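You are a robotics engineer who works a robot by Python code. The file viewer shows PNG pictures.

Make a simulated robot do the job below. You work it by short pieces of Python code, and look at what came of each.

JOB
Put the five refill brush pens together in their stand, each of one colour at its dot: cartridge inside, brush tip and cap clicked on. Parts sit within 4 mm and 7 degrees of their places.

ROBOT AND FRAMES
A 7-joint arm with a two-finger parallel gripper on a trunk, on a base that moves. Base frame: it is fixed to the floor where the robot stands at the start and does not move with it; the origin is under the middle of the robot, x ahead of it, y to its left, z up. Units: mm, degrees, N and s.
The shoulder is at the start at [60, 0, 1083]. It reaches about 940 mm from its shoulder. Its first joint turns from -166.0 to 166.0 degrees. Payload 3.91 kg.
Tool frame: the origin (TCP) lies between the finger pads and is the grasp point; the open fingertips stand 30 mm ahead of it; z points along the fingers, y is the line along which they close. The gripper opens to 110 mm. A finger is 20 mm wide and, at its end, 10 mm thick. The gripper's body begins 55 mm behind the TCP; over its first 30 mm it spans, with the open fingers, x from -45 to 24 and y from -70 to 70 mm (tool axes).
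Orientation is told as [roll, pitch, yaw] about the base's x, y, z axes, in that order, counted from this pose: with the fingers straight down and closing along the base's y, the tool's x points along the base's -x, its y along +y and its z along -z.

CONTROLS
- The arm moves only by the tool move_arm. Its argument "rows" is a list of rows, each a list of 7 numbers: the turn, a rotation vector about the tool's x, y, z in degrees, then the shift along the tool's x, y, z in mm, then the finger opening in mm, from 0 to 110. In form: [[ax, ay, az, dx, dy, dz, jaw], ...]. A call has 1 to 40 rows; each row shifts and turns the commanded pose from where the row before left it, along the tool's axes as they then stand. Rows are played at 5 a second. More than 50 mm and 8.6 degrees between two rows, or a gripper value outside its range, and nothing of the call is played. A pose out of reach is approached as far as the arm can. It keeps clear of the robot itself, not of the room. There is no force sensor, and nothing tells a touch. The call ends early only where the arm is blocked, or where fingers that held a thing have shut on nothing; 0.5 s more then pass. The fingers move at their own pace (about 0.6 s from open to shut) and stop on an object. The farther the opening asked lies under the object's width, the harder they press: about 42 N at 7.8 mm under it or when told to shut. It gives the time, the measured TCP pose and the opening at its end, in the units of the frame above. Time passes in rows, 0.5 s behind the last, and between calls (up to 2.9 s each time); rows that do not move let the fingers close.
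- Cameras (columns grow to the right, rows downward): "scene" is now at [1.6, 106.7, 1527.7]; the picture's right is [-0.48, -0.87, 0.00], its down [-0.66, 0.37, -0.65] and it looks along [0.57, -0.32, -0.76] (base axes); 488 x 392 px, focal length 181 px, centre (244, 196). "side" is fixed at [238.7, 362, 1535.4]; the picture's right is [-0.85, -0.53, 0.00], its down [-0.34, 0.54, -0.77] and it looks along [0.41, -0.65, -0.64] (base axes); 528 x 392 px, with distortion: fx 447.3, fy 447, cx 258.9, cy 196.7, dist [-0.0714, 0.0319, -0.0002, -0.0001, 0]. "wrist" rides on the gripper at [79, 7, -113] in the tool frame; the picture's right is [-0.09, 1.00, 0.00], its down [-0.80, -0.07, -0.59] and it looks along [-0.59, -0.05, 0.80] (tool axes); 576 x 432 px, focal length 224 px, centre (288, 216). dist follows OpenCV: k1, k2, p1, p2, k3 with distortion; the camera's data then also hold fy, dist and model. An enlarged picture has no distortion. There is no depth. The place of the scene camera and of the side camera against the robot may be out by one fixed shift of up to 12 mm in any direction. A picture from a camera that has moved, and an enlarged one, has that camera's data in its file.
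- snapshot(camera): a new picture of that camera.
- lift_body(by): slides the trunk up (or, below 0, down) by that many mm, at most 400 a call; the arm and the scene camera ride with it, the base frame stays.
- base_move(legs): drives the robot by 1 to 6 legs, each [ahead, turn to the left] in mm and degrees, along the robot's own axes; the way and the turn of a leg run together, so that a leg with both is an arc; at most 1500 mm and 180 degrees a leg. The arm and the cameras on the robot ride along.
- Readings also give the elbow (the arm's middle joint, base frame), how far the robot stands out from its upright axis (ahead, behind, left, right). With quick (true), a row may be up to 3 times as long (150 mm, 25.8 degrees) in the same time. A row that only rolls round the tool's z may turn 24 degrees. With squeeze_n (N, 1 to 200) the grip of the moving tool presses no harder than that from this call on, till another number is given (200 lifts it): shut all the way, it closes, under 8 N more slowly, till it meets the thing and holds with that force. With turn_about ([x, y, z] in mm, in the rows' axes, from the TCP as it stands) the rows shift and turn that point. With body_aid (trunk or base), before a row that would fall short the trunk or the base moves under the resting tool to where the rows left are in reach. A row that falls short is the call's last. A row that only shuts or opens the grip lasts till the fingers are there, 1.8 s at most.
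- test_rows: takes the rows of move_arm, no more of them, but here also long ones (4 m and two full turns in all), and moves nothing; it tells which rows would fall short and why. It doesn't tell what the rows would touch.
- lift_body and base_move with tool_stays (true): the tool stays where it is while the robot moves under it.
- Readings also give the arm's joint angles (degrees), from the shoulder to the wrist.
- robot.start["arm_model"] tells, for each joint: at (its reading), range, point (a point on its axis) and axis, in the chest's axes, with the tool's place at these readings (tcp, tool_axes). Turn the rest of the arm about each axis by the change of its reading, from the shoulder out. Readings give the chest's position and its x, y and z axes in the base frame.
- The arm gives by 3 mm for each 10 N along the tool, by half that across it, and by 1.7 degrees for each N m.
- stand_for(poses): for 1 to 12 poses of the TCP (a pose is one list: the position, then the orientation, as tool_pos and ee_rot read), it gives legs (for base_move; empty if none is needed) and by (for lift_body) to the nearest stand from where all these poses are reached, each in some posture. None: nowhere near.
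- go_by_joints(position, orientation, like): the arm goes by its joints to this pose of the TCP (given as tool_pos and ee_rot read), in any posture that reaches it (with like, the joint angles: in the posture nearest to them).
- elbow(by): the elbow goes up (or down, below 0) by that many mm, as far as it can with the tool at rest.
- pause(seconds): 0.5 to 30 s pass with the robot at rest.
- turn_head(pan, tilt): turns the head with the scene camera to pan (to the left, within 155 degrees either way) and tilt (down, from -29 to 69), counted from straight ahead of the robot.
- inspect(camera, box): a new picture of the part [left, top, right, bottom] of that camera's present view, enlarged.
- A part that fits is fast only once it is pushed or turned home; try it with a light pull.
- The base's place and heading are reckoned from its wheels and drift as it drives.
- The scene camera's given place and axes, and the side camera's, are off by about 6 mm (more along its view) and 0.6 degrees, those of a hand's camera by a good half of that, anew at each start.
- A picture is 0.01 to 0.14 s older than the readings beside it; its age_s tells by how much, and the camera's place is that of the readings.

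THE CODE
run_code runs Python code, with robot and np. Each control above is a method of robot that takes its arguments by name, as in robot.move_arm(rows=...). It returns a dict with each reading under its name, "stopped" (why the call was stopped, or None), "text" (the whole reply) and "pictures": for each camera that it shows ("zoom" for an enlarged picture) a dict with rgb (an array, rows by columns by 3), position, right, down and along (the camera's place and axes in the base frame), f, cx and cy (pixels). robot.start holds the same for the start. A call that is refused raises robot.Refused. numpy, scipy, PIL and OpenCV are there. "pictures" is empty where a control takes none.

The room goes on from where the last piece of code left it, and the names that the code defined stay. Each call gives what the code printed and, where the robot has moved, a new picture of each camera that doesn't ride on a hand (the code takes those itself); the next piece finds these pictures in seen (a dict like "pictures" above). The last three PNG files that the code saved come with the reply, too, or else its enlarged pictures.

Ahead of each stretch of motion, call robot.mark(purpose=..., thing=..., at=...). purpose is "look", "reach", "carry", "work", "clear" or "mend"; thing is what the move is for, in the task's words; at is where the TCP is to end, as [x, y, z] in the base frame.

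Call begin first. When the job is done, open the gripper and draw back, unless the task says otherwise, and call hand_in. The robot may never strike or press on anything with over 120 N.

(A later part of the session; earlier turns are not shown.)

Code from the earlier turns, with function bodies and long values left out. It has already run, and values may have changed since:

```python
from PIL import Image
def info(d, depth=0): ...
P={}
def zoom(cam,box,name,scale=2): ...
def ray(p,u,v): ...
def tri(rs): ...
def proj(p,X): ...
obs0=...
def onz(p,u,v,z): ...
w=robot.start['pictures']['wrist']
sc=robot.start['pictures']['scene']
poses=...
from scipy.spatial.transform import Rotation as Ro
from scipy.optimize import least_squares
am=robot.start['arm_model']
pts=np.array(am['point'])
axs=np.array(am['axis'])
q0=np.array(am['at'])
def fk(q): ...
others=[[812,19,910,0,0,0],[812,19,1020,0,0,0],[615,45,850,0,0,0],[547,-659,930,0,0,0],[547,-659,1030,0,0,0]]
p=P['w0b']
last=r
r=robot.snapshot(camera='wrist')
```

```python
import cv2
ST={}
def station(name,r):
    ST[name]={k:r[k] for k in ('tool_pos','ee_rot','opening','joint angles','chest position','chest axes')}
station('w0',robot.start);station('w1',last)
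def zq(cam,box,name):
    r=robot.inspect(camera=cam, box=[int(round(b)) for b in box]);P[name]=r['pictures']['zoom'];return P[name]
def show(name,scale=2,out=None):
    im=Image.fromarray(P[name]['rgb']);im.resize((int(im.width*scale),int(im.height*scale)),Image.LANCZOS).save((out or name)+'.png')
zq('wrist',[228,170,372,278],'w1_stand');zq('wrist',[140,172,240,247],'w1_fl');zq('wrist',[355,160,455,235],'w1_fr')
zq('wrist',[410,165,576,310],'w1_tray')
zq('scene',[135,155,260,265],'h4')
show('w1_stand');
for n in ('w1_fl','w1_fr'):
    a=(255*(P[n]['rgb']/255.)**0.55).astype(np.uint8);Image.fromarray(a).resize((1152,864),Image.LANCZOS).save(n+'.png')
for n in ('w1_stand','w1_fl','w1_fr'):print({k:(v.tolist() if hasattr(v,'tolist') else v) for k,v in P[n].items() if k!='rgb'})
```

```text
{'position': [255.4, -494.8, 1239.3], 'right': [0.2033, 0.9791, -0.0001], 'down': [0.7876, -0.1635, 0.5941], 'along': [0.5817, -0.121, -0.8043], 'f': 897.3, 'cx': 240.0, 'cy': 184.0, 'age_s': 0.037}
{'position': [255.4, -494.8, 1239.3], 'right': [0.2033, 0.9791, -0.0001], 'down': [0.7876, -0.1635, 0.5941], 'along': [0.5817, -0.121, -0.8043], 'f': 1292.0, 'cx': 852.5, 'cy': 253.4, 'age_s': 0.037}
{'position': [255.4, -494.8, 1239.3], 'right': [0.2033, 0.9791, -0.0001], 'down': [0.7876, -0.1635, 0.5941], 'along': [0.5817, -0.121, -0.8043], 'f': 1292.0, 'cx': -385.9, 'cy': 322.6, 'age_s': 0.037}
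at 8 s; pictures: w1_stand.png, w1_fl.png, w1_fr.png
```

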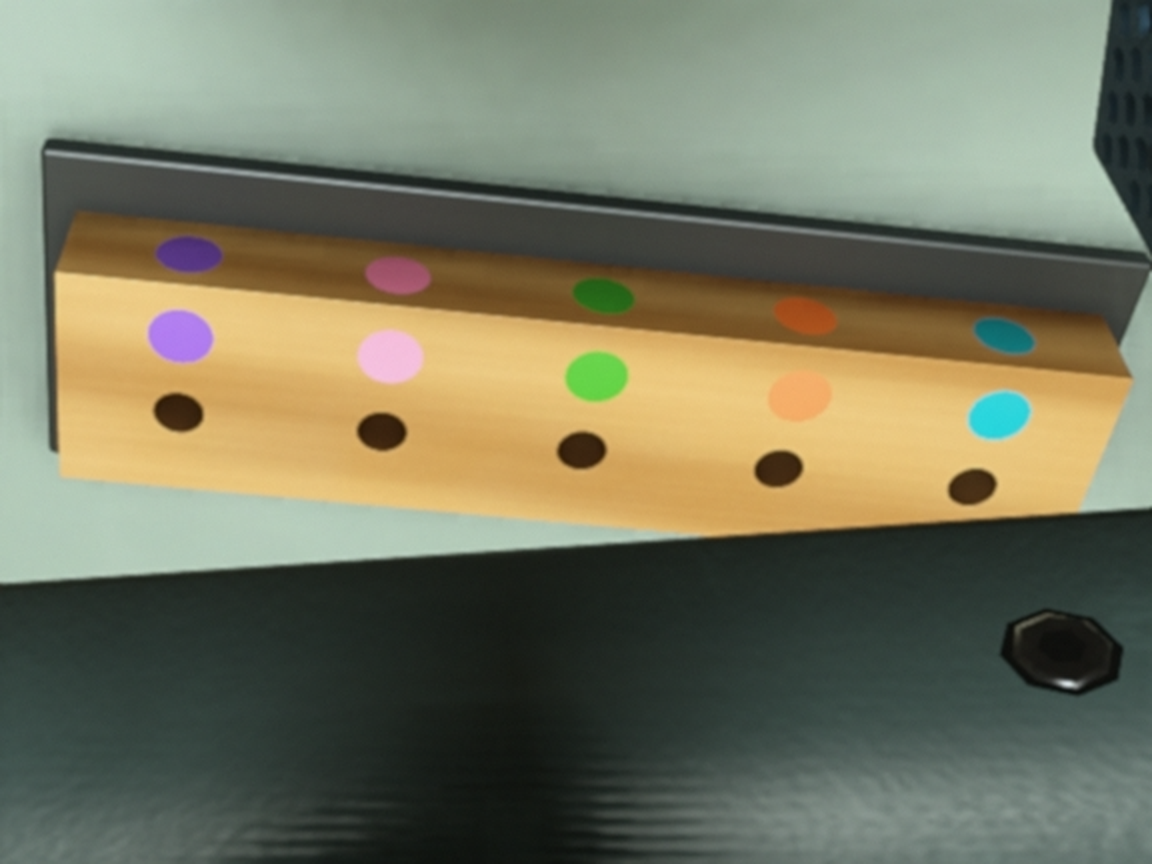

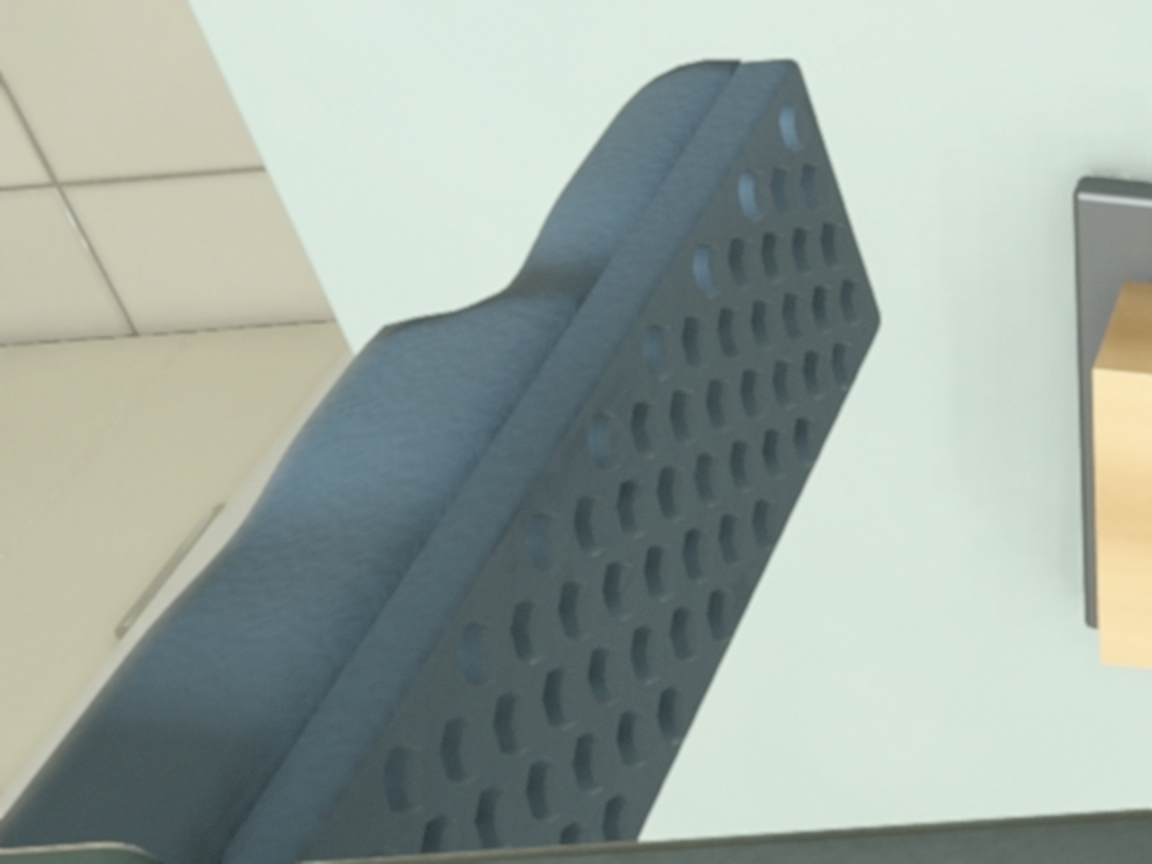

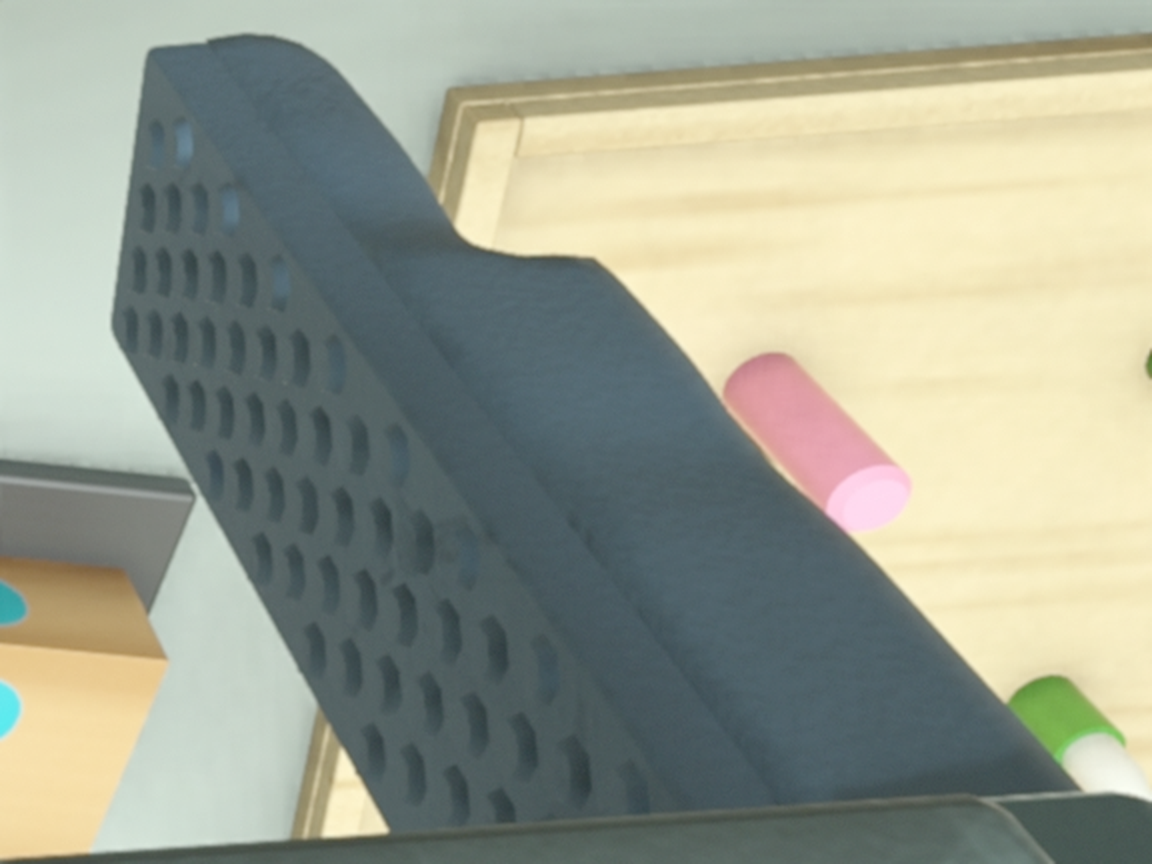

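```python
show('w1_tray');show('h4')
zq('side',[410,50,510,130],'sg1');show('sg1')
```

```text
at 8 s; pictures: w1_tray.png, h4.png, sg1.png
```

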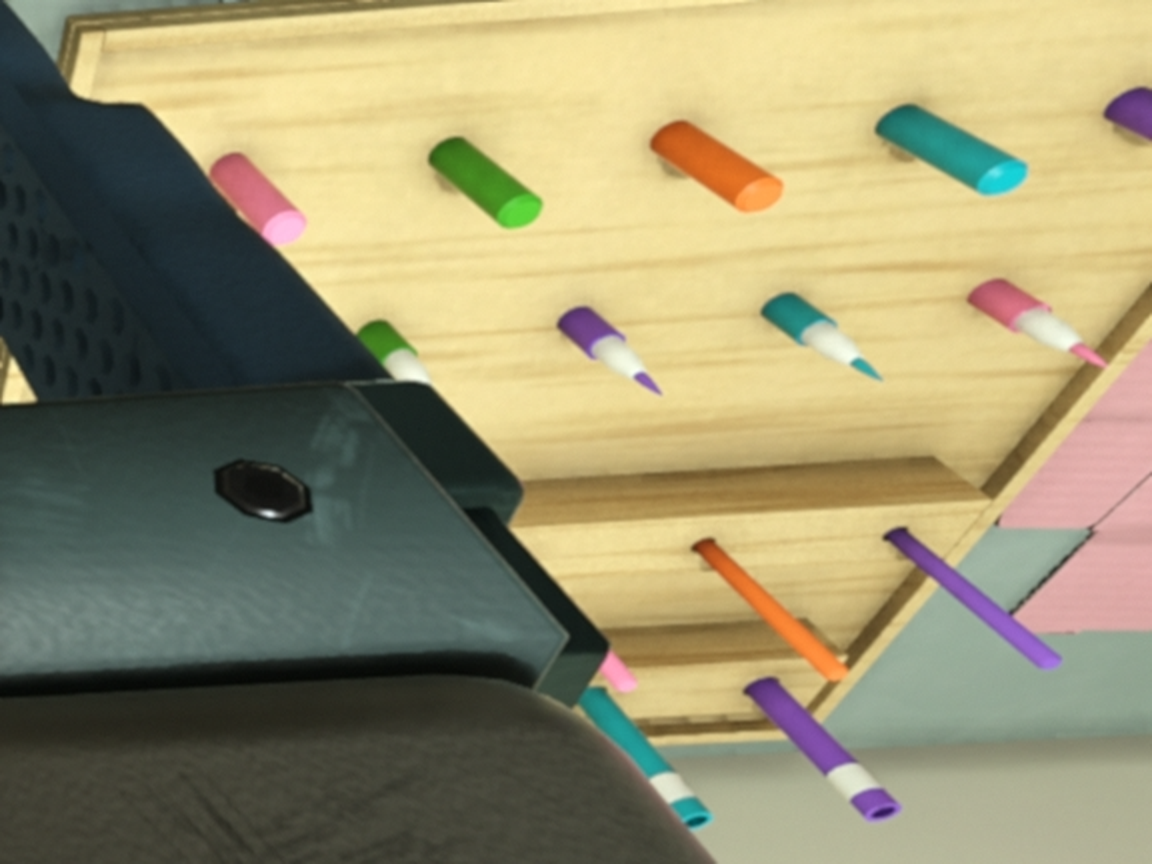

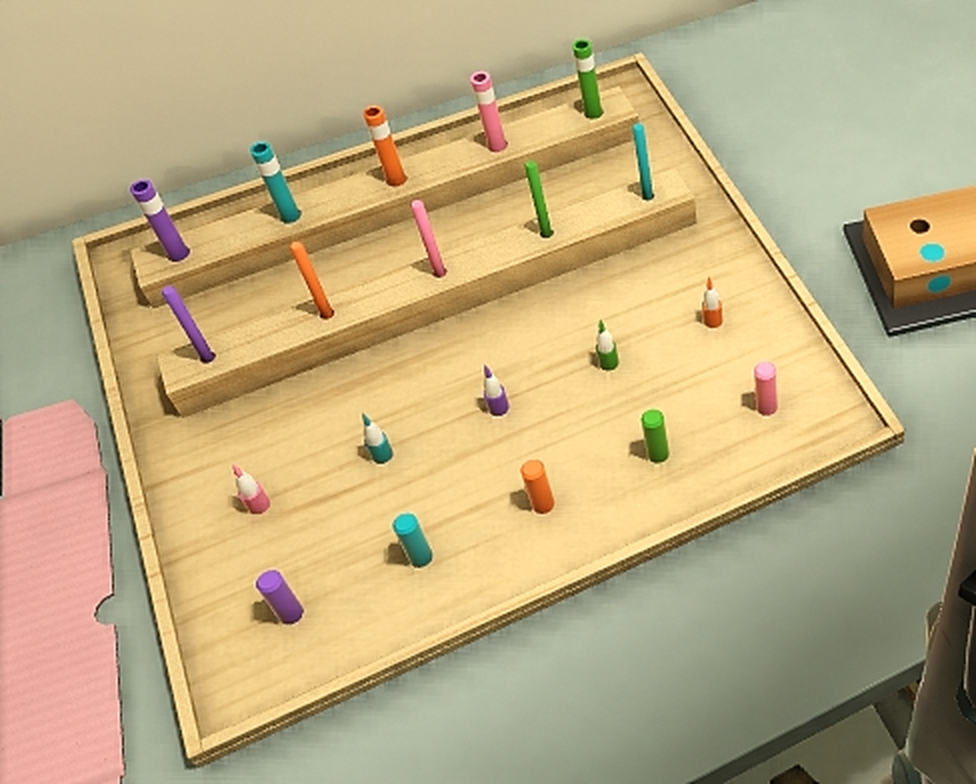

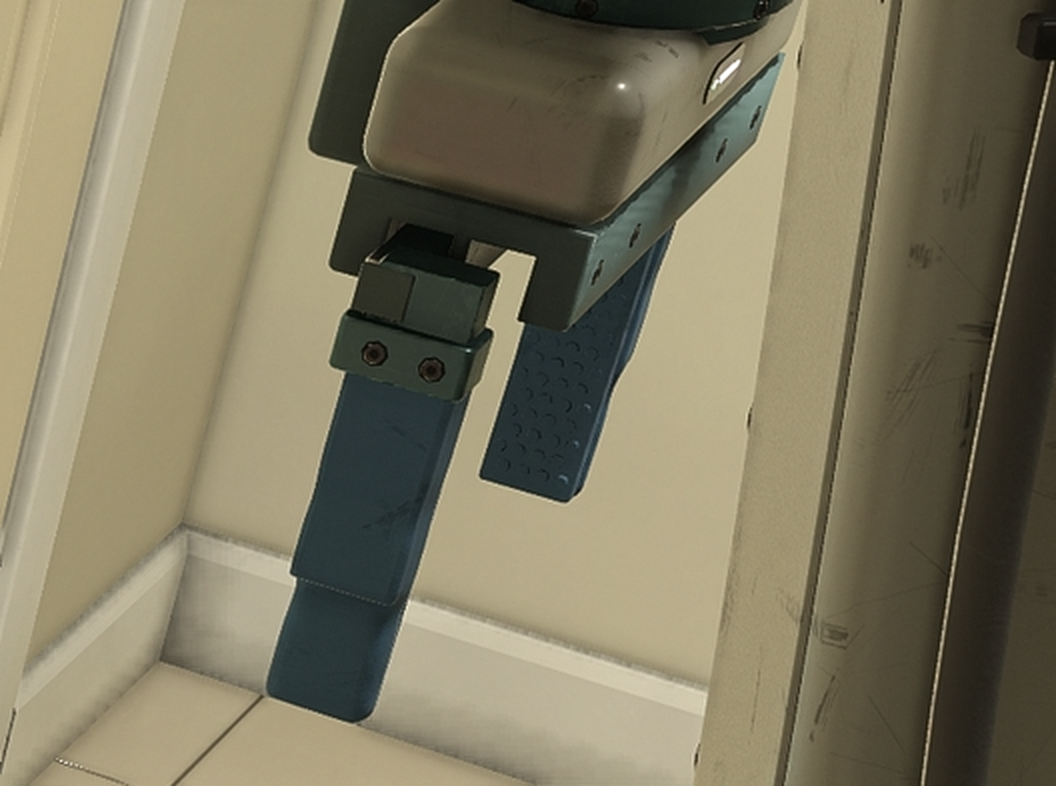

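```python
R0=np.diag([-1.,1,-1])
def Rof(e): return Ro.from_euler('xyz',e,degrees=True).as_matrix()@R0
def eul(R): return Ro.from_matrix(R@R0.T).as_euler('xyz',degrees=True)
def orth(M):
    U,_,Vt=np.linalg.svd(M);return U@Vt
def camR(p): return orth(np.array([p['right'],p['down'],p['along']]).T)
def nrm(p,u,v): return np.array([(u-p['cx'])/p['f'],(v-p['cy'])/p['f']])
w=robot.start['pictures']['wrist']
Rc0=Rof([0,0,0]).T@camR(w)
print(Rc0.round(4).tolist(), Rof([0,0,0]).T@(w['position']-np.array(ST['w0']['tool_pos'])), Rof(ST['w1']['ee_rot']).T@(P['w1']['position']-np.array(ST['w1']['tool_pos'])))
tc0=np.array([79.2,7.5,-112.7])
for n,u,v,y in [('w1_fl',797,60,-54.9),('w1_fl',881,320,-54.9),('w1_fr',149,50,54.9),('w1_fr',111,325,54.9),('w1_fl',637,840,-54.9),('w1_fr',390,832,54.9)]:
    d=Rc0@np.r_[nrm(P[n],u/2,v/2),1]
    print(n,tc0+d*(y-tc0[1])/d[1], tc0+d*(30-tc0[2])/d[2])
obs={k:list(v) for k,v in obs0.items()}
def add(pic,pre,d):
    for c,(u,v) in d.items(): obs.setdefault(pre+'_'+c,[]).append((pic,u,v))
add('h4','Bt',dict(purple=(141,185),teal=(261,148),orange=(374,111),pink=(480,77),green=(582,45)))
add('h4','Ct',dict(purple=(169,290),orange=(297,246),pink=(417,204),green=(531,164),teal=(638,127)))
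add('h4','Ch',dict(purple=(208,357),orange=(327,314),pink=(440,272),green=(547,233),teal=(648,195)))
add('h4','Tt',dict(pink=(233,465),teal=(364,414),purple=(486,365),green=(601,320),orange=(710,277)))
add('h4','Kt',dict(purple=(269,580),teal=(405,522),orange=(532,469),green=(652,418),pink=(765,371)))
add('h4','Sh',dict(teal=(920,226)));add('h4','Sd',dict(teal=(932,252)));add('h4','Sf',dict(teal=(939,284)))
add('w1_tray','Kt',dict(pink=(285,228),green=(520,211),orange=(759,194),teal=(1003,177)))
add('w1_tray','Tt',dict(purple=(662,395),teal=(882,380),pink=(1108,366)))
add('w1_tray','Ct',dict(purple=(1047,662),orange=(835,675),pink=(625,686)))
add('w1_tray','Ch',dict(purple=(896,535),orange=(704,545)))
add('w1_tray','Bt',dict(purple=(880,812),teal=(695,820)))
add('w1_stand','Sh',dict(purple=(178.5,412),pink=(382,431),green=(582,450),orange=(778.5,468),teal=(972,486.5)))
add('w1_stand','Sd',dict(purple=(181,336),pink=(390.5,356),green=(597,376),orange=(799.5,396),teal=(999,415)))
add('w1_stand','Sf',dict(purple=(189,254),pink=(398,275),green=(603,296),orange=(805,315.5),teal=(1004,335)))
add('s5','Sh',dict(teal=(342,303),orange=(538,197),green=(725,96)));add('s5','Sd',dict(teal=(431,365),orange=(627,256),green=(815,152)));add('s5','Sf',dict(teal=(484,462),orange=(679,350),green=(865,244)))
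add('s6','Sh',dict(pink=(485,359),purple=(654,267)));add('s6','Sd',dict(pink=(574.5,411),purple=(744,317)));add('s6','Sf',dict(pink=(623,500),purple=(792,404)))
def camid(n): return 'side' if n[0]=='s' else ('h1' if n=='h1' else 'h4' if n=='h4' else n.split('_')[0])
def BA0(obs,pri):
    cams=list(pri); ref={}
    for k,o in obs.items():
        for n,u,v in o: ref[camid(n)]=P[n]
    keys=[k for k in obs if len(obs[k])>1]; cls=sorted({k[:2] for k in keys})
    Xi={k:tri([ray(P[n],u/2,v/2) for n,u,v in obs[k]])[0] for k in keys}
    x0=np.r_[np.zeros(6*len(cams)),np.concatenate([Xi[k][:2] for k in keys]),[np.mean([Xi[k][2] for k in keys if k[:2]==c]) for c in cls]]
    R_={c:camR(ref[c]) for c in cams}
    def unpack(x):
        C={c:(Ro.from_rotvec(np.radians(x[6*i+3:6*i+6])).as_matrix()@R_[c],np.array(ref[c]['position'])+x[6*i:6*i+3]) for i,c in enumerate(cams)}
        o=6*len(cams);X={k:np.r_[x[o+2*i:o+2*i+2],x[o+2*len(keys)+cls.index(k[:2])]] for i,k in enumerate(keys)}
        return C,X
    def res(x):
        C,X=unpack(x);r=[]
        for k in keys:
            for n,u,v in obs[k]:
                R,t=C[camid(n)];d=R.T@(X[k]-t)
                r+=list((d[:2]/d[2]-nrm(P[n],(u+.5)/2,(v+.5)/2))*P[n]['f']/0.4)
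        for i,c in enumerate(cams): r+=list(x[6*i:6*i+3]/pri[c][0])+list(x[6*i+3:6*i+6]/pri[c][1])
        return np.array(r)
    s=least_squares(res,x0,loss='soft_l1')
    print('rms',np.sqrt(np.mean(s.fun**2)))
    for i,c in enumerate(cams):print(c,s.x[6*i:6*i+6])
    return unpack(s.x)
C,X=BA0(obs,{'side':(10,.8),'h1':(10,.8),'h4':(8,.6),'w1':(2,.3)})
for k in sorted(X):print(k,X[k])
```

```text
[[-0.0866, -0.802, -0.591], [0.9962, -0.0691, -0.0522], [0.001, -0.5933, 0.805]] [  79.7    8.3 -112.3] [  79.08    9.17 -112.3 ]
w1_fl [ 11.75 -54.9   32.34] [ 12.84 -53.89  30.  ]
w1_fl [ -7.23 -54.9   32.24] [ -5.89 -53.93  30.  ]
w1_fr [14.19 54.9  27.39] [12.98 55.78 30.  ]
w1_fr [-4.06 54.9  27.69] [-5.43 55.68 30.  ]
w1_fl [ -7.71 -54.9  -16.62] [-49.89 -85.18  30.  ]
w1_fr [ -4.25  54.9  -20.2 ] [-49.53  80.62  30.  ]
rms 0.5551890698943425
side [-6.34 -0.02 -1.49  0.42 -0.31  0.03]
h1 [ 1.97  4.33 -6.89  0.28  0.33  0.61]
h4 [ 1.87  3.46 -6.06  0.47  0.45  0.41]
w1 [ 0.02 -0.36  0.62  0.23 -0.05 -0.2 ]
Bh_green [ 866.25 -293.7   835.21]
Bh_orange [ 885.92 -136.96  835.21]
Bh_pink [ 875.93 -215.4   835.21]
Bh_purple [905.87  20.79 835.21]
Bh_teal [896.01 -57.93 835.21]
Bt_green [ 866.78 -294.75  901.92]
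Bt_orange [ 886.44 -137.5   901.92]
Bt_pink [ 876.53 -216.    901.92]
Bt_purple [906.65  19.7  901.92]
Bt_teal [896.35 -58.78 901.92]
Ch_green [ 767.84 -202.05  838.63]
Ch_orange [787.84 -44.79 838.63]
Ch_pink [ 777.9  -123.56  838.63]
Ch_purple [797.63  34.01 838.63]
Ch_teal [ 757.98 -280.8   838.63]
Ct_green [ 768.37 -203.18  906.98]
Ct_orange [787.97 -45.59 906.98]
Ct_pink [ 778.31 -124.34  906.98]
Ct_purple [798.2   33.06 906.98]
Ct_teal [ 758.6  -281.56  906.98]
Kt_green [ 576.33 -179.01  851.83]
Kt_orange [ 586.06 -100.41  851.83]
Kt_pink [ 566.46 -257.47  851.83]
Kt_purple [605.79  56.85 851.83]
Kt_teal [595.87 -21.86 851.83]
Sd_green [ 552.69 -523.2   842.33]
Sd_orange [ 571.4  -469.03  842.33]
Sd_pink [ 534.24 -577.4   842.33]
Sd_purple [ 515.73 -631.49  842.33]
Sd_teal [ 589.88 -414.85  842.33]
Sf_green [ 536.8  -517.87  827.22]
Sf_orange [ 555.3  -463.65  827.22]
Sf_pink [ 518.38 -572.02  827.22]
Sf_purple [ 499.74 -626.19  827.22]
Sf_teal [ 573.73 -409.33  827.22]
Sh_green [ 578.06 -531.9   842.12]
Sh_orange [ 596.63 -477.72  842.12]
Sh_pink [ 559.41 -585.93  842.12]
Sh_purple [ 540.95 -640.14  842.12]
Sh_teal [ 615.25 -423.55  842.12]
Tt_green [ 659.66 -189.04  858.25]
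Tt_orange [ 649.83 -267.61  858.25]
Tt_pink [689.13  47.03 858.25]
Tt_purple [ 669.48 -110.53  858.25]
Tt_teal [679.47 -31.95 858.25]
at 8 s; pictures: none, as the robot has not moved
```

```python
from scipy.spatial.transform import Slerp
cmd={'p':np.array(last['tool_pos'],float),'R':Rof(last['ee_rot']),'jaw':110.}
LOG=[]
def curve(ws,rad):
    ws=[np.array(w,float) for w in ws];out=[ws[0]]
    for i in range(1,len(ws)-1):
        a,b,c=ws[i-1],ws[i],ws[i+1];r=rad[i-1] if hasattr(rad,'__len__') else rad
        la,lc=np.linalg.norm(a-b),np.linalg.norm(c-b)
        ra=min(r,la*(0.95 if i==1 else .5));rc=min(r,lc*(0.95 if i==len(ws)-2 else .5))
        p0=b+(a-b)/max(la,1e-9)*ra;p2=b+(c-b)/max(lc,1e-9)*rc
        for t in np.linspace(0,1,12): out.append((1-t)**2*p0+2*t*(1-t)*b+t*t*p2)
    out.append(ws[-1]);out=np.array(out)
    s=np.r_[0,np.cumsum(np.linalg.norm(np.diff(out,axis=0),axis=1))]
    return out,s
def plan(ws,R=None,jaw=None,v=230,acc=450,rad=30,rot=(0.,1.),jw=(0.,1.),slow=(),nmin=1):
    pts_,s=curve([cmd['p']]+list(ws),rad);L=max(s[-1],1e-6)
    g=np.linspace(0,L,600);vm=np.full(600,float(v))
    for a,b,vv in slow:
        a=a if a>=0 else L+a;b=b if b>0 else L+b
        vm[(g>=a)&(g<=b+1e-6)]=vv
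    vm[0]=vm[-1]=0;ds=L/599
    for i in range(1,600):vm[i]=min(vm[i],np.sqrt(vm[i-1]**2+2*acc*ds))
    for i in range(598,-1,-1):vm[i]=min(vm[i],np.sqrt(vm[i+1]**2+2*acc*ds))
    t=np.r_[0,np.cumsum(2*ds/(vm[1:]+vm[:-1]))]
    R=cmd['R'] if R is None else R;jaw=cmd['jaw'] if jaw is None else jaw
    n=max(nmin,int(np.ceil(t[-1]/0.2)))
    rv=Ro.from_matrix(R@cmd['R'].T).as_rotvec()
    rows=[];p,Rp=cmd['p'],cmd['R']
    for k in range(1,n+1):
        sk=np.interp(t[-1]*k/n,t,g);pk=np.array([np.interp(sk,s,pts_[:,j]) for j in range(3)])
        f=np.clip((sk/L-rot[0])/(rot[1]-rot[0]),0,1);Rk=Ro.from_rotvec(rv*f).as_matrix()@cmd['R']
        fj=np.clip((sk/L-jw[0])/(jw[1]-jw[0]),0,1)
        rows.append([float(x) for x in np.r_[np.degrees(Ro.from_matrix(Rp.T@Rk).as_rotvec()),Rp.T@(pk-p),cmd['jaw']+(jaw-cmd['jaw'])*fj]])
        p,Rp=pk,Rk
    return rows
def apply(rows):
    for r in rows:
        cmd['p']=cmd['p']+cmd['R']@np.array(r[3:6]);cmd['R']=cmd['R']@Ro.from_rotvec(np.radians(r[:3])).as_matrix();cmd['jaw']=r[6]
def play(rows,applied=False,**kw):
    global last
    r=robot.move_arm(rows=rows,**kw)
    if not applied: apply(rows)
    last=r;LOG.append((cmd['p'].copy(),cmd['R'].copy(),r['tool_pos'],r['ee_rot']))
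    print('t',r['clock'],'n',len(rows),'cmd',cmd['p'],eul(cmd['R']),'read-cmd',np.array(r['tool_pos'])-cmd['p'],r['ee_rot'],'open',r['opening'],'stopped',r['stopped'])
    return r
def stat(name):
    station(name,last);ST[name]['cp']=cmd['p'].copy();ST[name]['cR']=cmd['R'].copy()
    P[name+'_full']=robot.snapshot(camera='wrist')['pictures']['wrist']
RB=Rof([0,-20,-7])
rows=plan([[895,22,965]],R=RB,jaw=40)
print(robot.test_rows(rows=rows)['text'])
robot.mark(purpose='reach',thing='purple pen barrel',at=[905,22,896])
rows=plan([[660,-205,1025]],R=Rof([0,-11,-7]),jaw=70)
r=play(rows);print(r['text']);print(r['pictures'].keys())
stat('w2');show('w2_full')
```

```text
every row is in reach
t 11.0 n 13 cmd [ 660. -205. 1025.] [ -0. -11.  -7.] read-cmd [-1.8  1.5  1.2] [0.0, -10.8, -7.3] open 69.8 stopped None
clock: 11.0
tool_pos: [658.2, -203.5, 1026.2]
ee_rot: [0.0, -10.8, -7.3]
opening: 69.8
joint angles: [-13.4, 19.7, -20.6, 113.1, 12.7, 38.1, -14.1]
elbow: [344.9, -109.0, 1428.1]
joints allow a turn about the tool's z of: [230.0, -220.0]
trunk travel left (down, up): [-528.0, 82.0]
robot x, y, heading: [124.9, -108.6, -6.6]
stands out: [575.0, 258.0, 258.0, 258.0]
chest position: [123.8, -110.8, 1082.6]
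chest axes: [[0.9933, -0.1157, 0.0001], [0.1157, 0.9933, -0.0001], [-0.0001, 0.0001, 1.0]]
head pan, tilt: [-29.0, 49.3]
dict_keys([])
at 11 s; pictures: scene, side, w2_full.png
```

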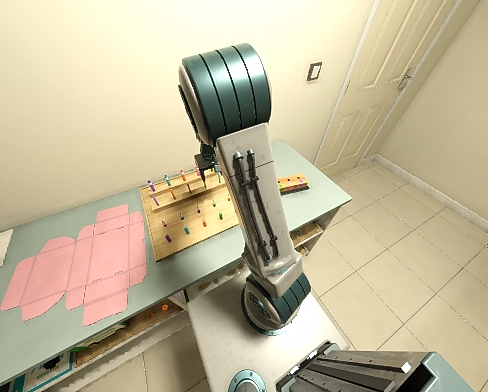

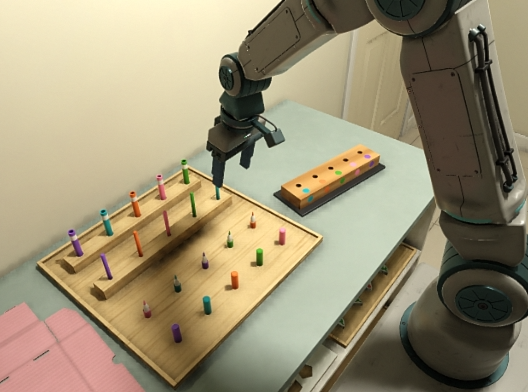

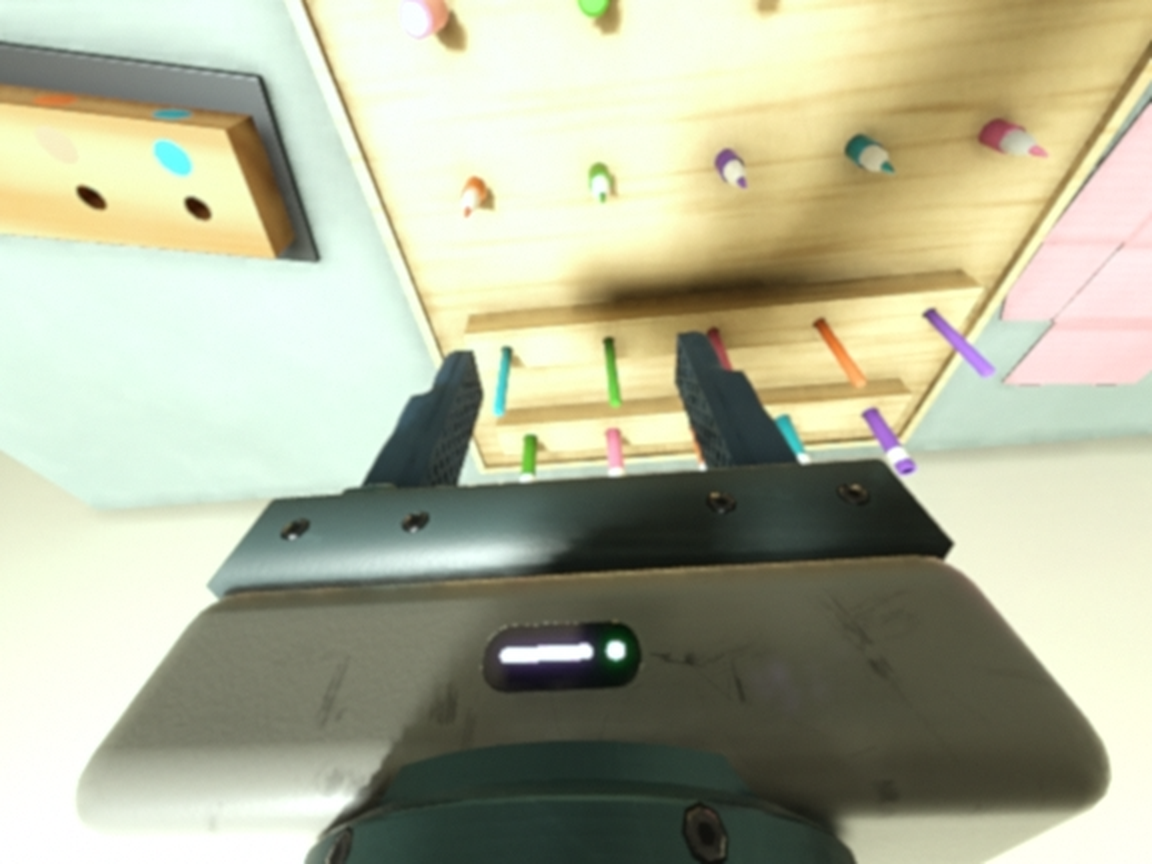

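```python
import time
HE={'t':np.array([75.8,6.7,-112.7]),'R':Rc0.copy()}
CAM={k:v for k,v in C.items()}
def campred(name):
    s=ST[name];R=Rof(s['ee_rot']);return R@HE['R'],np.array(s['tool_pos'])+R@HE['t']
def pnorm(cam,Xs):
    d=(np.atleast_2d(Xs)-cam[1])@cam[0];return d[:,:2]/d[:,2:3]
def pfull(camname,Xs):
    n=pnorm(CAM[camname],Xs)
    if camname=='side':
        r2=(n**2).sum(1,keepdims=True);return n*(1-0.0714*r2+0.0319*r2*r2)*447.2+[258.9,196.7]
    if camname[0]=='h': return n*180.6+[244,196]
    return n*224.3+[288,216]
def zat(camname,Xs,name,wmin=None,pad=10):
    W,H=(528,392) if camname=='side' else (488,392) if camname[0]=='h' else (576,432)
    uv=pfull(camname,Xs);lo=uv.min(0)-pad;hi=uv.max(0)+pad;c=(lo+hi)/2
    if not(0<c[0]<W and 0<c[1]<H):return None
    w=max(wmin or W/6,hi[0]-lo[0],(hi[1]-lo[1])*W/H);w=min(W,int(np.ceil(w/4)*4));h=int(round(w*H/W))
    l=int(np.clip(round(c[0]-w/2),0,W-w));t=int(np.clip(round(c[1]-h/2),0,H-h))
    return zq('side' if camname=='side' else 'scene' if camname[0]=='h' else 'wrist',[l,t,l+w,t+h],name)
def sheet(names,out,cols=3,scale=1):
    ims=[Image.fromarray(P[n]['rgb'] if isinstance(n,str) else n) for n in names]
    w=int(576*scale);h=int(432*scale);S=Image.new('RGB',(w*cols,h*((len(ims)+cols-1)//cols)))
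    for i,im in enumerate(ims):S.paste(im.resize((int(im.width*scale),int(im.height*scale)),Image.LANCZOS),(w*(i%cols),h*(i//cols)))
    S.save(out+'.png')
COL=['purple','pink','green','orange','teal']
CAM['w2']=campred('w2')
t0=time.time()
def shoot(st,keys):
    got=[]
    for k in keys:
        dz={'B':70,'C':70,'T':45,'K':42,'S':0}[k[0]]
        pts_=[X[k],X[k]-[0,0,dz]] if dz else [X[k],X['Sf'+k[2:]]]
        if zat(st,pts_,st+'_'+k,pad=14) is not None:got.append(st+'_'+k)
    return got
allk=[a+'_'+c for a in ('Bt','Ct','Tt','Kt','Sh') for c in COL]
g=shoot('w2',allk);print(g,time.time()-t0)
g2=shoot('side',allk)
zq('wrist',[170,168,266,240],'w2_fl');zq('wrist',[315,162,411,234],'w2_fr')
zat('side',[[660,-205,1000],[560,-205,1130]],'side_g2',pad=20)
sheet(['w2_Tt_green','w2_Tt_teal','w2_Tt_pink','w2_Ct_green','w2_Sh_teal','w2_Bt_purple'],'a',scale=.8)
sheet(['side_Tt_teal','side_Kt_teal','side_Ct_orange','side_Bt_teal'],'b',cols=2,scale=1.3)
show('side_g2',2,'c')
```

```text
['w2_Bt_purple', 'w2_Bt_pink', 'w2_Bt_green', 'w2_Bt_orange', 'w2_Bt_teal', 'w2_Ct_purple', 'w2_Ct_pink', 'w2_Ct_green', 'w2_Ct_orange', 'w2_Ct_teal', 'w2_Tt_purple', 'w2_Tt_pink', 'w2_Tt_green', 'w2_Tt_orange', 'w2_Tt_teal', 'w2_Kt_pink', 'w2_Sh_orange', 'w2_Sh_teal'] 6.159762859344482
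at 11 s; pictures: a.png, b.png, c.png
```

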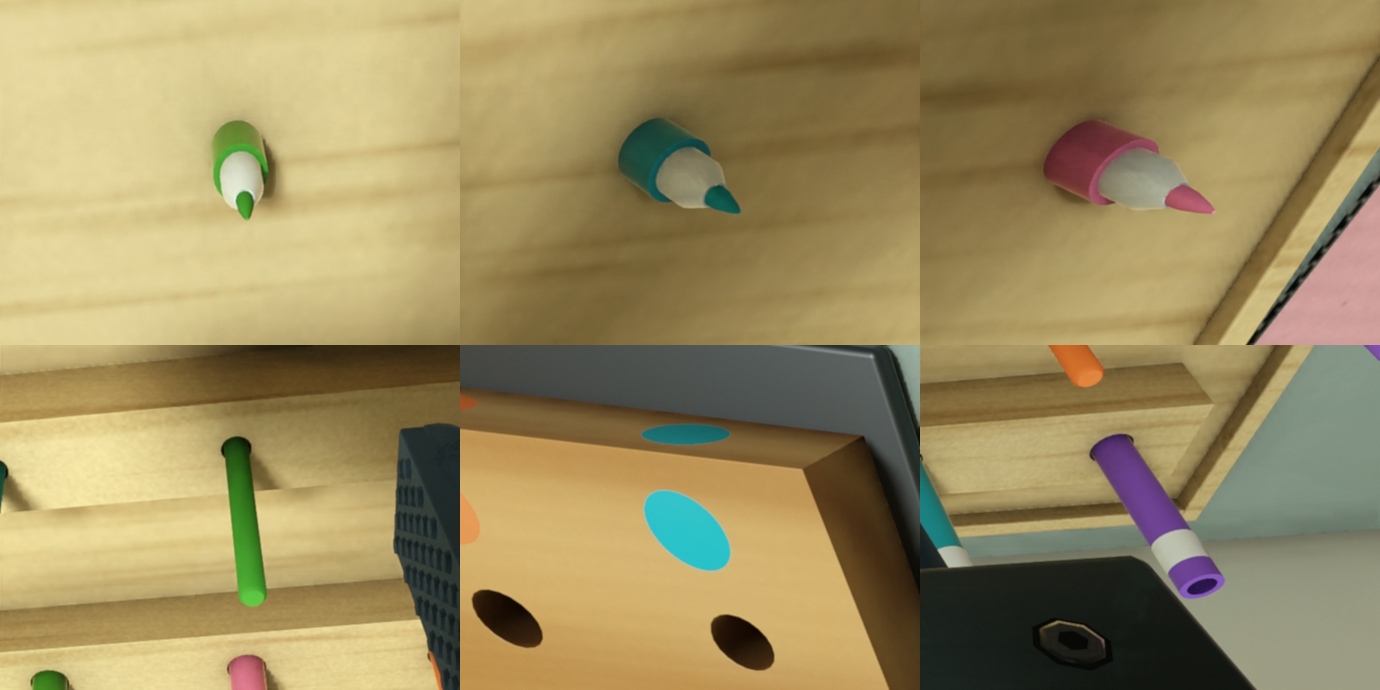

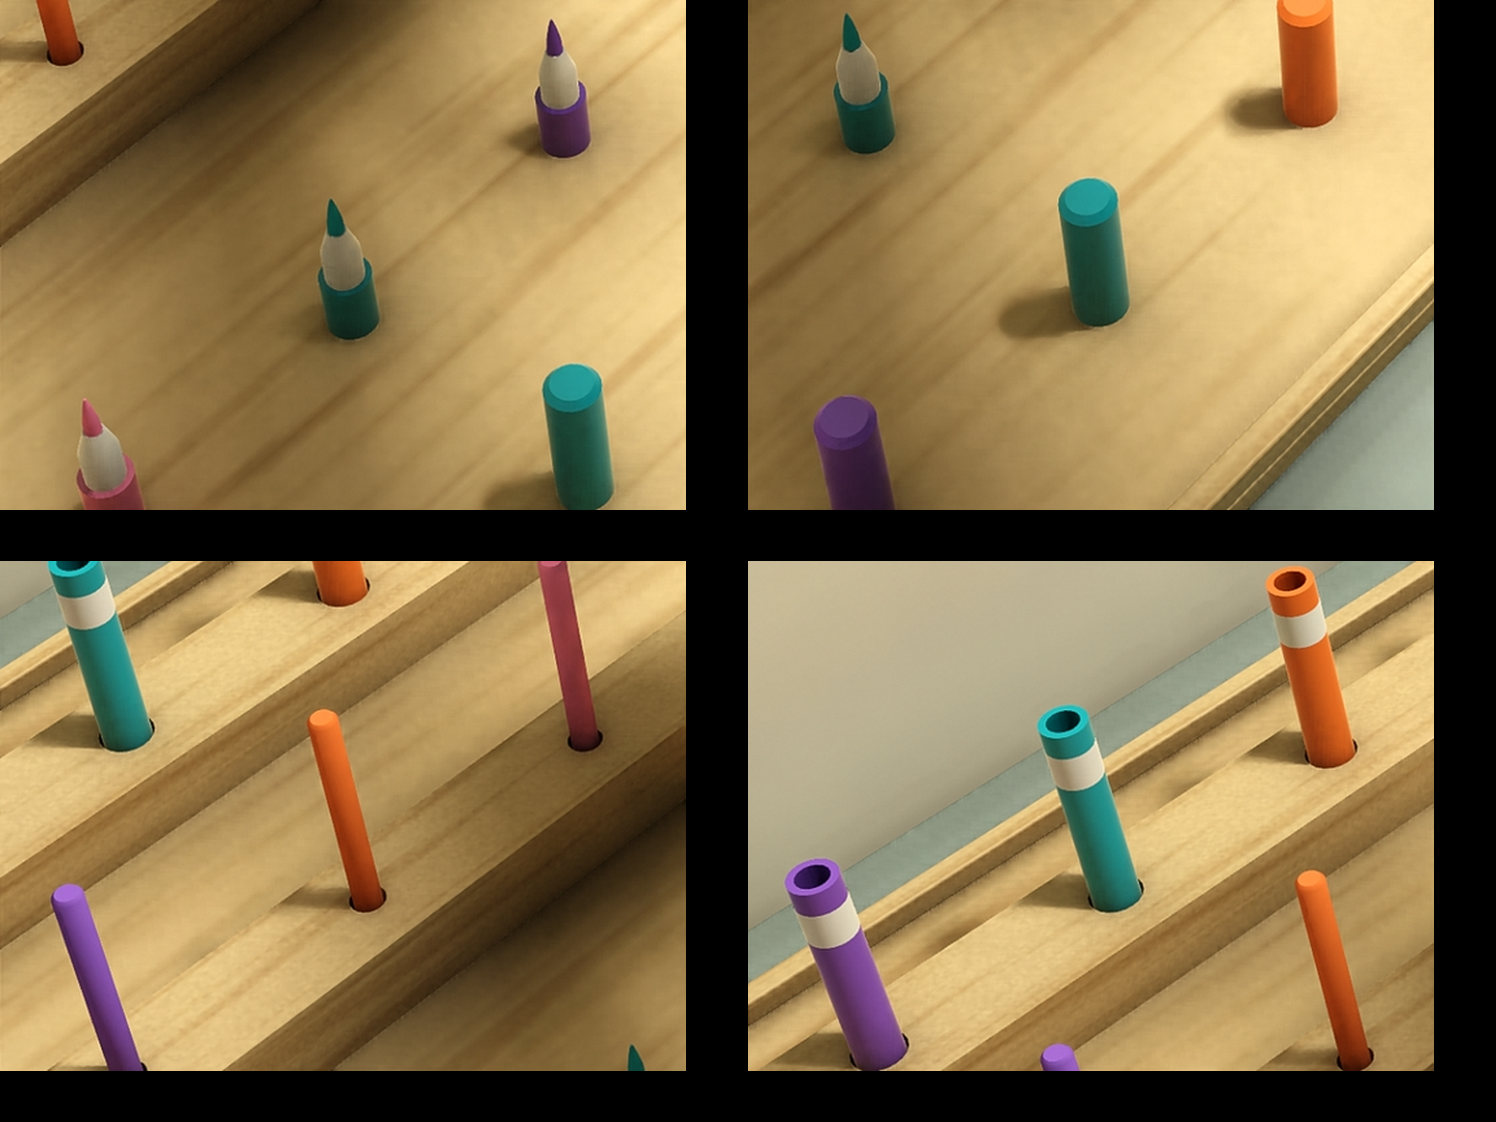

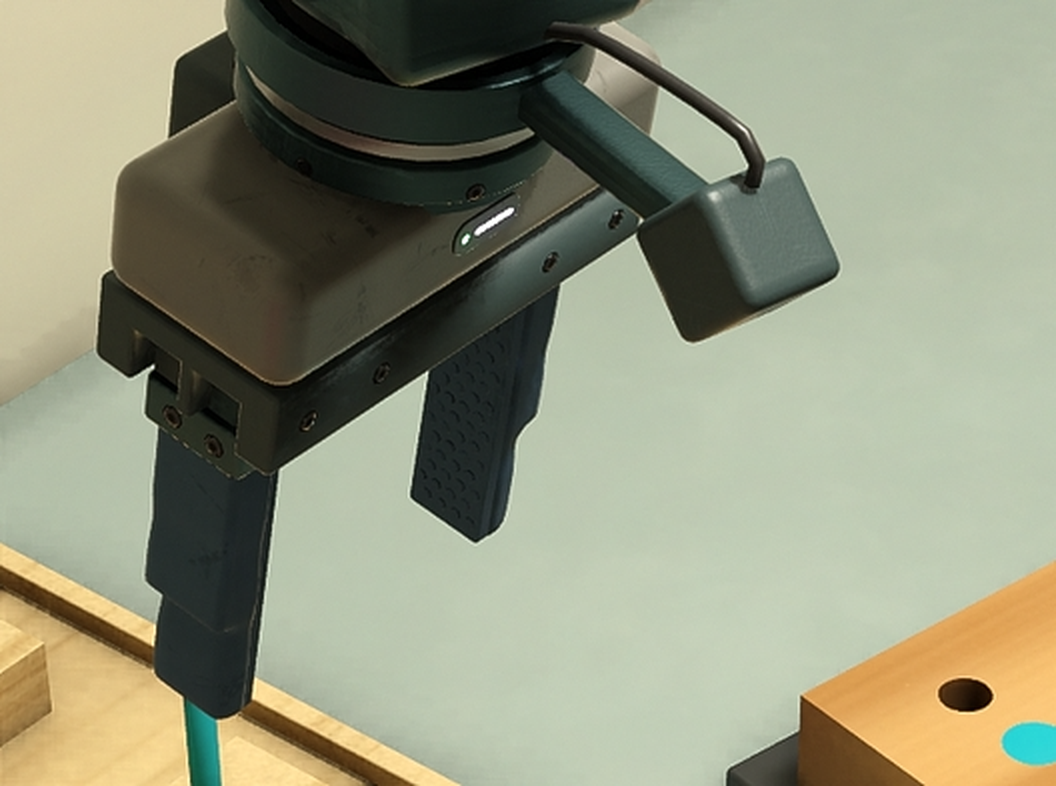

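```python
from scipy.ndimage import map_coordinates, gaussian_filter
SH=dict(rB=7.,rBi=4.5,hb1=-8.,hb2=-19.,rC=3.8,rCt=3.2,rT=7.,hT=17.,rK=7.2,hK=41.,rK2=5.8,rS=7.4,rD=9.,rF=9.)
# primitives: (kind, radius key, h0, h1 or visibility)
PRIM={'B':[('l','rB',-58,-21),('c','rBi',0,'all'),('c','rB',0,'far'),('c','rB','hb1','near'),('c','rB','hb2','near')],
 'C':[('l','rC',-60,-3),('c','rCt',0,'farn')],
 'T':[('l','rT',2,15),('c','rT',0,'near')],
 'K':[('l','rK',2,36),('c','rK',0,'near'),('c','rK2','hK','farn')],
 'S':[('c','rS',0,'all')],'D':[('c','rD',0,'all')],'F':[('c','rF',0,'all')]}
Z=np.array([0,0,1.])
def unit(v):return v/np.linalg.norm(v)
def val(a,sh):return sh[a] if isinstance(a,str) else a
def primpts(pr,o,ax,cp,sh,n=24):
    r=val(pr[1],sh);v=cp-o;vp=v-ax*(v@ax);D=np.linalg.norm(vp);e1=vp/D;e2=np.cross(ax,e1)
    a=np.arccos(min(1,r/D))
    if pr[0]=='l':
        hs=np.linspace(val(pr[2],sh),val(pr[3],sh),n)
        Xs=np.vstack([o+r*(np.cos(a)*e1+s*np.sin(a)*e2)+hs[:,None]*ax for s in (-1,1)]);T=np.tile(ax,(2*n,1))
    else:
        th={'all':np.linspace(0,2*np.pi,2*n,endpoint=False),'near':np.linspace(-a*.88,a*.88,n),'far':np.linspace(a+.1,2*np.pi-a-.1,n),'farn':np.pi+np.linspace(-.6,.6,n//2)}[pr[3]]
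        Xs=o+val(pr[2],sh)*ax+r*(np.cos(th)[:,None]*e1+np.sin(th)[:,None]*e2);T=-np.sin(th)[:,None]*e1+np.cos(th)[:,None]*e2
    return Xs,T
def primres(pr,o,ax,cam,nn,sh):
    # residual in mm, across the line of sight
    R,t=cam;d=np.c_[nn,np.ones(len(nn))]@R.T;d/=np.linalg.norm(d,axis=1,keepdims=True);r=val(pr[1],sh)
    if pr[0]=='l':
        c=np.cross(d,ax);return np.abs(c@(t-o))/np.linalg.norm(c,axis=1)-r
    c0=o+val(pr[2],sh)*ax;Q=t+d*(((c0-t)@ax)/(d@ax))[:,None]-c0;q=np.linalg.norm(Q,axis=1);e=Q/q[:,None]
    m=np.cross(np.cross(ax,e),d);m/=np.linalg.norm(m,axis=1,keepdims=True)
    return (q-r)*np.abs((m*e).sum(1))
def hitbox(o,Xs,lo,hi):
    d=Xs-o
    with np.errstate(divide='ignore',invalid='ignore'):
        t1=(np.array(lo)-o)/d;t2=(np.array(hi)-o)/d
    tn=np.minimum(t1,t2).max(1);tf=np.maximum(t1,t2).min(1)
    return (tn<tf)&(tn<1)&(tf>0)
def hidden(cp,Xs,tool,op,m=0.7):
    R,p=tool;o=(cp-p)@R;Y=(Xs-p)@R;h=hitbox(o,Y,[-45,-72,-85],[26,72,-52])|hitbox(o,Y,[-45,-72,-130],[30,72,-75])
    for s in(-1,1):
        for th,z1 in((10,30),(16,12)):
            ys=sorted([s*(op/2-m),s*(op/2+th+m)]);h|=hitbox(o,Y,[-10-m,ys[0],-60],[10+m,ys[1],z1+m])
    return h
def ppic(p,cam,Xs):return pnorm(cam,Xs)*p['f']+[p['cx'],p['cy']]
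def fimg(p):
    if 'fi' not in p:p['fi']=gaussian_filter(p['rgb'].astype(np.float32),(0.7,0.7,0))
    return p['fi']
def samp(p,uv):
    sh=uv.shape[:-1];u=uv.reshape(-1,2)-.5;im=fimg(p)
    return np.stack([map_coordinates(im[:,:,c],[u[:,1],u[:,0]],order=1,mode='nearest') for c in range(3)],-1).reshape(*sh,3)
def detect(pic,cam,o,ax,prims,tool=None,op=0,coarse=0,half=3.,thr=5,sh=None,n=24,hid=None):
    p=P[pic];sh=sh or SH;H,W=p['rgb'].shape[:2];L=[]
    for pr in prims:
        Xs,T=primpts(pr,o,ax,cam[1],sh,n);uv=ppic(p,cam,Xs);t=ppic(p,cam,Xs+.05*T)-uv;t/=np.linalg.norm(t,axis=1,keepdims=True);nr=np.c_[-t[:,1],t[:,0]]
        ok=(uv[:,0]>5)&(uv[:,0]<W-5)&(uv[:,1]>5)&(uv[:,1]<H-5)
        if tool is not None: ok&=~hidden(cam[1],Xs,tool,op)
        if hid is not None: ok&=~hid(cam[1],Xs)
        if ok.sum()>=4:L.append((pr,uv[ok],nr[ok]))
    if not L:return []
    s=np.zeros(2)
    if coarse:
        UV=np.vstack([l[1] for l in L]);NR=np.vstack([l[2] for l in L]);g=np.arange(-coarse,coarse+.1,1.5 if coarse>8 else 1)
        S=np.stack(np.meshgrid(g,g),-1).reshape(-1,2);Q=UV[None]+S[:,None]
        sc=np.minimum(np.linalg.norm(samp(p,Q+2*NR)-samp(p,Q-2*NR),axis=-1),90).sum(1);s=S[sc.argmax()]
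    out=[];ts=np.arange(-half-.75,half+.76,.25)
    for pr,uv,nr in L:
        pf=samp(p,(uv+s)[:,None]+ts[None,:,None]*nr[:,None]);g=np.linalg.norm(pf[:,6:]-pf[:,:-6],axis=-1)/1.5;tt=ts[3:-3];i=g.argmax(1);gm=g.max(1)
        w=np.maximum(g-0.6*gm[:,None],0)*(np.abs(tt[None]-tt[i][:,None])<=1.5);te=(w*tt).sum(1)/np.maximum(w.sum(1),1e-9)
        ok=(gm>thr)&(i>0)&(i<len(tt)-1)
        if ok.sum()>=3:
            e=(uv+s+te[:,None]*nr)[ok];out.append((pr,(e-[p['cx'],p['cy']])/p['f'],pic))
    return out
def overlay(pic,items,dets=(),scale=2,crop=None):
    p=P[pic];im=cv2.resize(p['rgb'],None,fx=scale,fy=scale,interpolation=cv2.INTER_CUBIC);allp=[]
    for cam,o,ax,prims in items:
        for pr in prims:
            for u in ppic(p,cam,primpts(pr,o,ax,cam[1],SH,16)[0]): cv2.circle(im,tuple(int(x) for x in u*scale),1,(0,0,255),-1);allp.append(u*scale)
    for pr,nn,pc in dets:
        if pc==pic:
            for u in nn*p['f']+[p['cx'],p['cy']]: cv2.circle(im,tuple(int(x) for x in u*scale),1,(255,0,0),-1)
    if crop:
        a=np.array(allp);c=((a.min(0)+a.max(0))/2).astype(int);l=int(np.clip(c[0]-288,0,im.shape[1]-576));t=int(np.clip(c[1]-216,0,im.shape[0]-432));im=im[t:t+432,l:l+576]
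    return im
OB={}
fn=unit(np.r_[(X['Sd_green']-X['Sh_green'])[:2],0])
for c in COL:
    OB['B_'+c]=(X['Bt_'+c],Z);OB['C_'+c]=(X['Ct_'+c],Z);OB['T_'+c]=(np.r_[X['Tt_'+c][:2],811],Z);OB['K_'+c]=(np.r_[X['Kt_'+c][:2],811],Z)
    OB['S_'+c]=(X['Sh_'+c],Z);OB['D_'+c]=(X['Sd_'+c],Z);OB['F_'+c]=(X['Sf_'+c],fn)
ims=[]
for pic,k in [('side_Tt_teal','T_teal'),('side_Kt_teal','K_teal'),('side_Ct_orange','C_orange'),('side_Bt_teal','B_teal'),('w2_Tt_pink','T_pink'),('w2_Ct_green','C_green'),('w2_Bt_purple','B_purple'),('w2_Sh_teal','S_teal'),('side_Sh_teal','D_teal')]:
    cam=CAM[pic.split('_')[0]];d=detect(pic,cam,*OB[k],PRIM[k[0]],coarse=24)
    ims.append(overlay(pic,[(cam,*OB[k],PRIM[k[0]])],d,crop=True))
sheet(ims,'a',scale=.9)
```

```text
at 11 s; pictures: a.png
```

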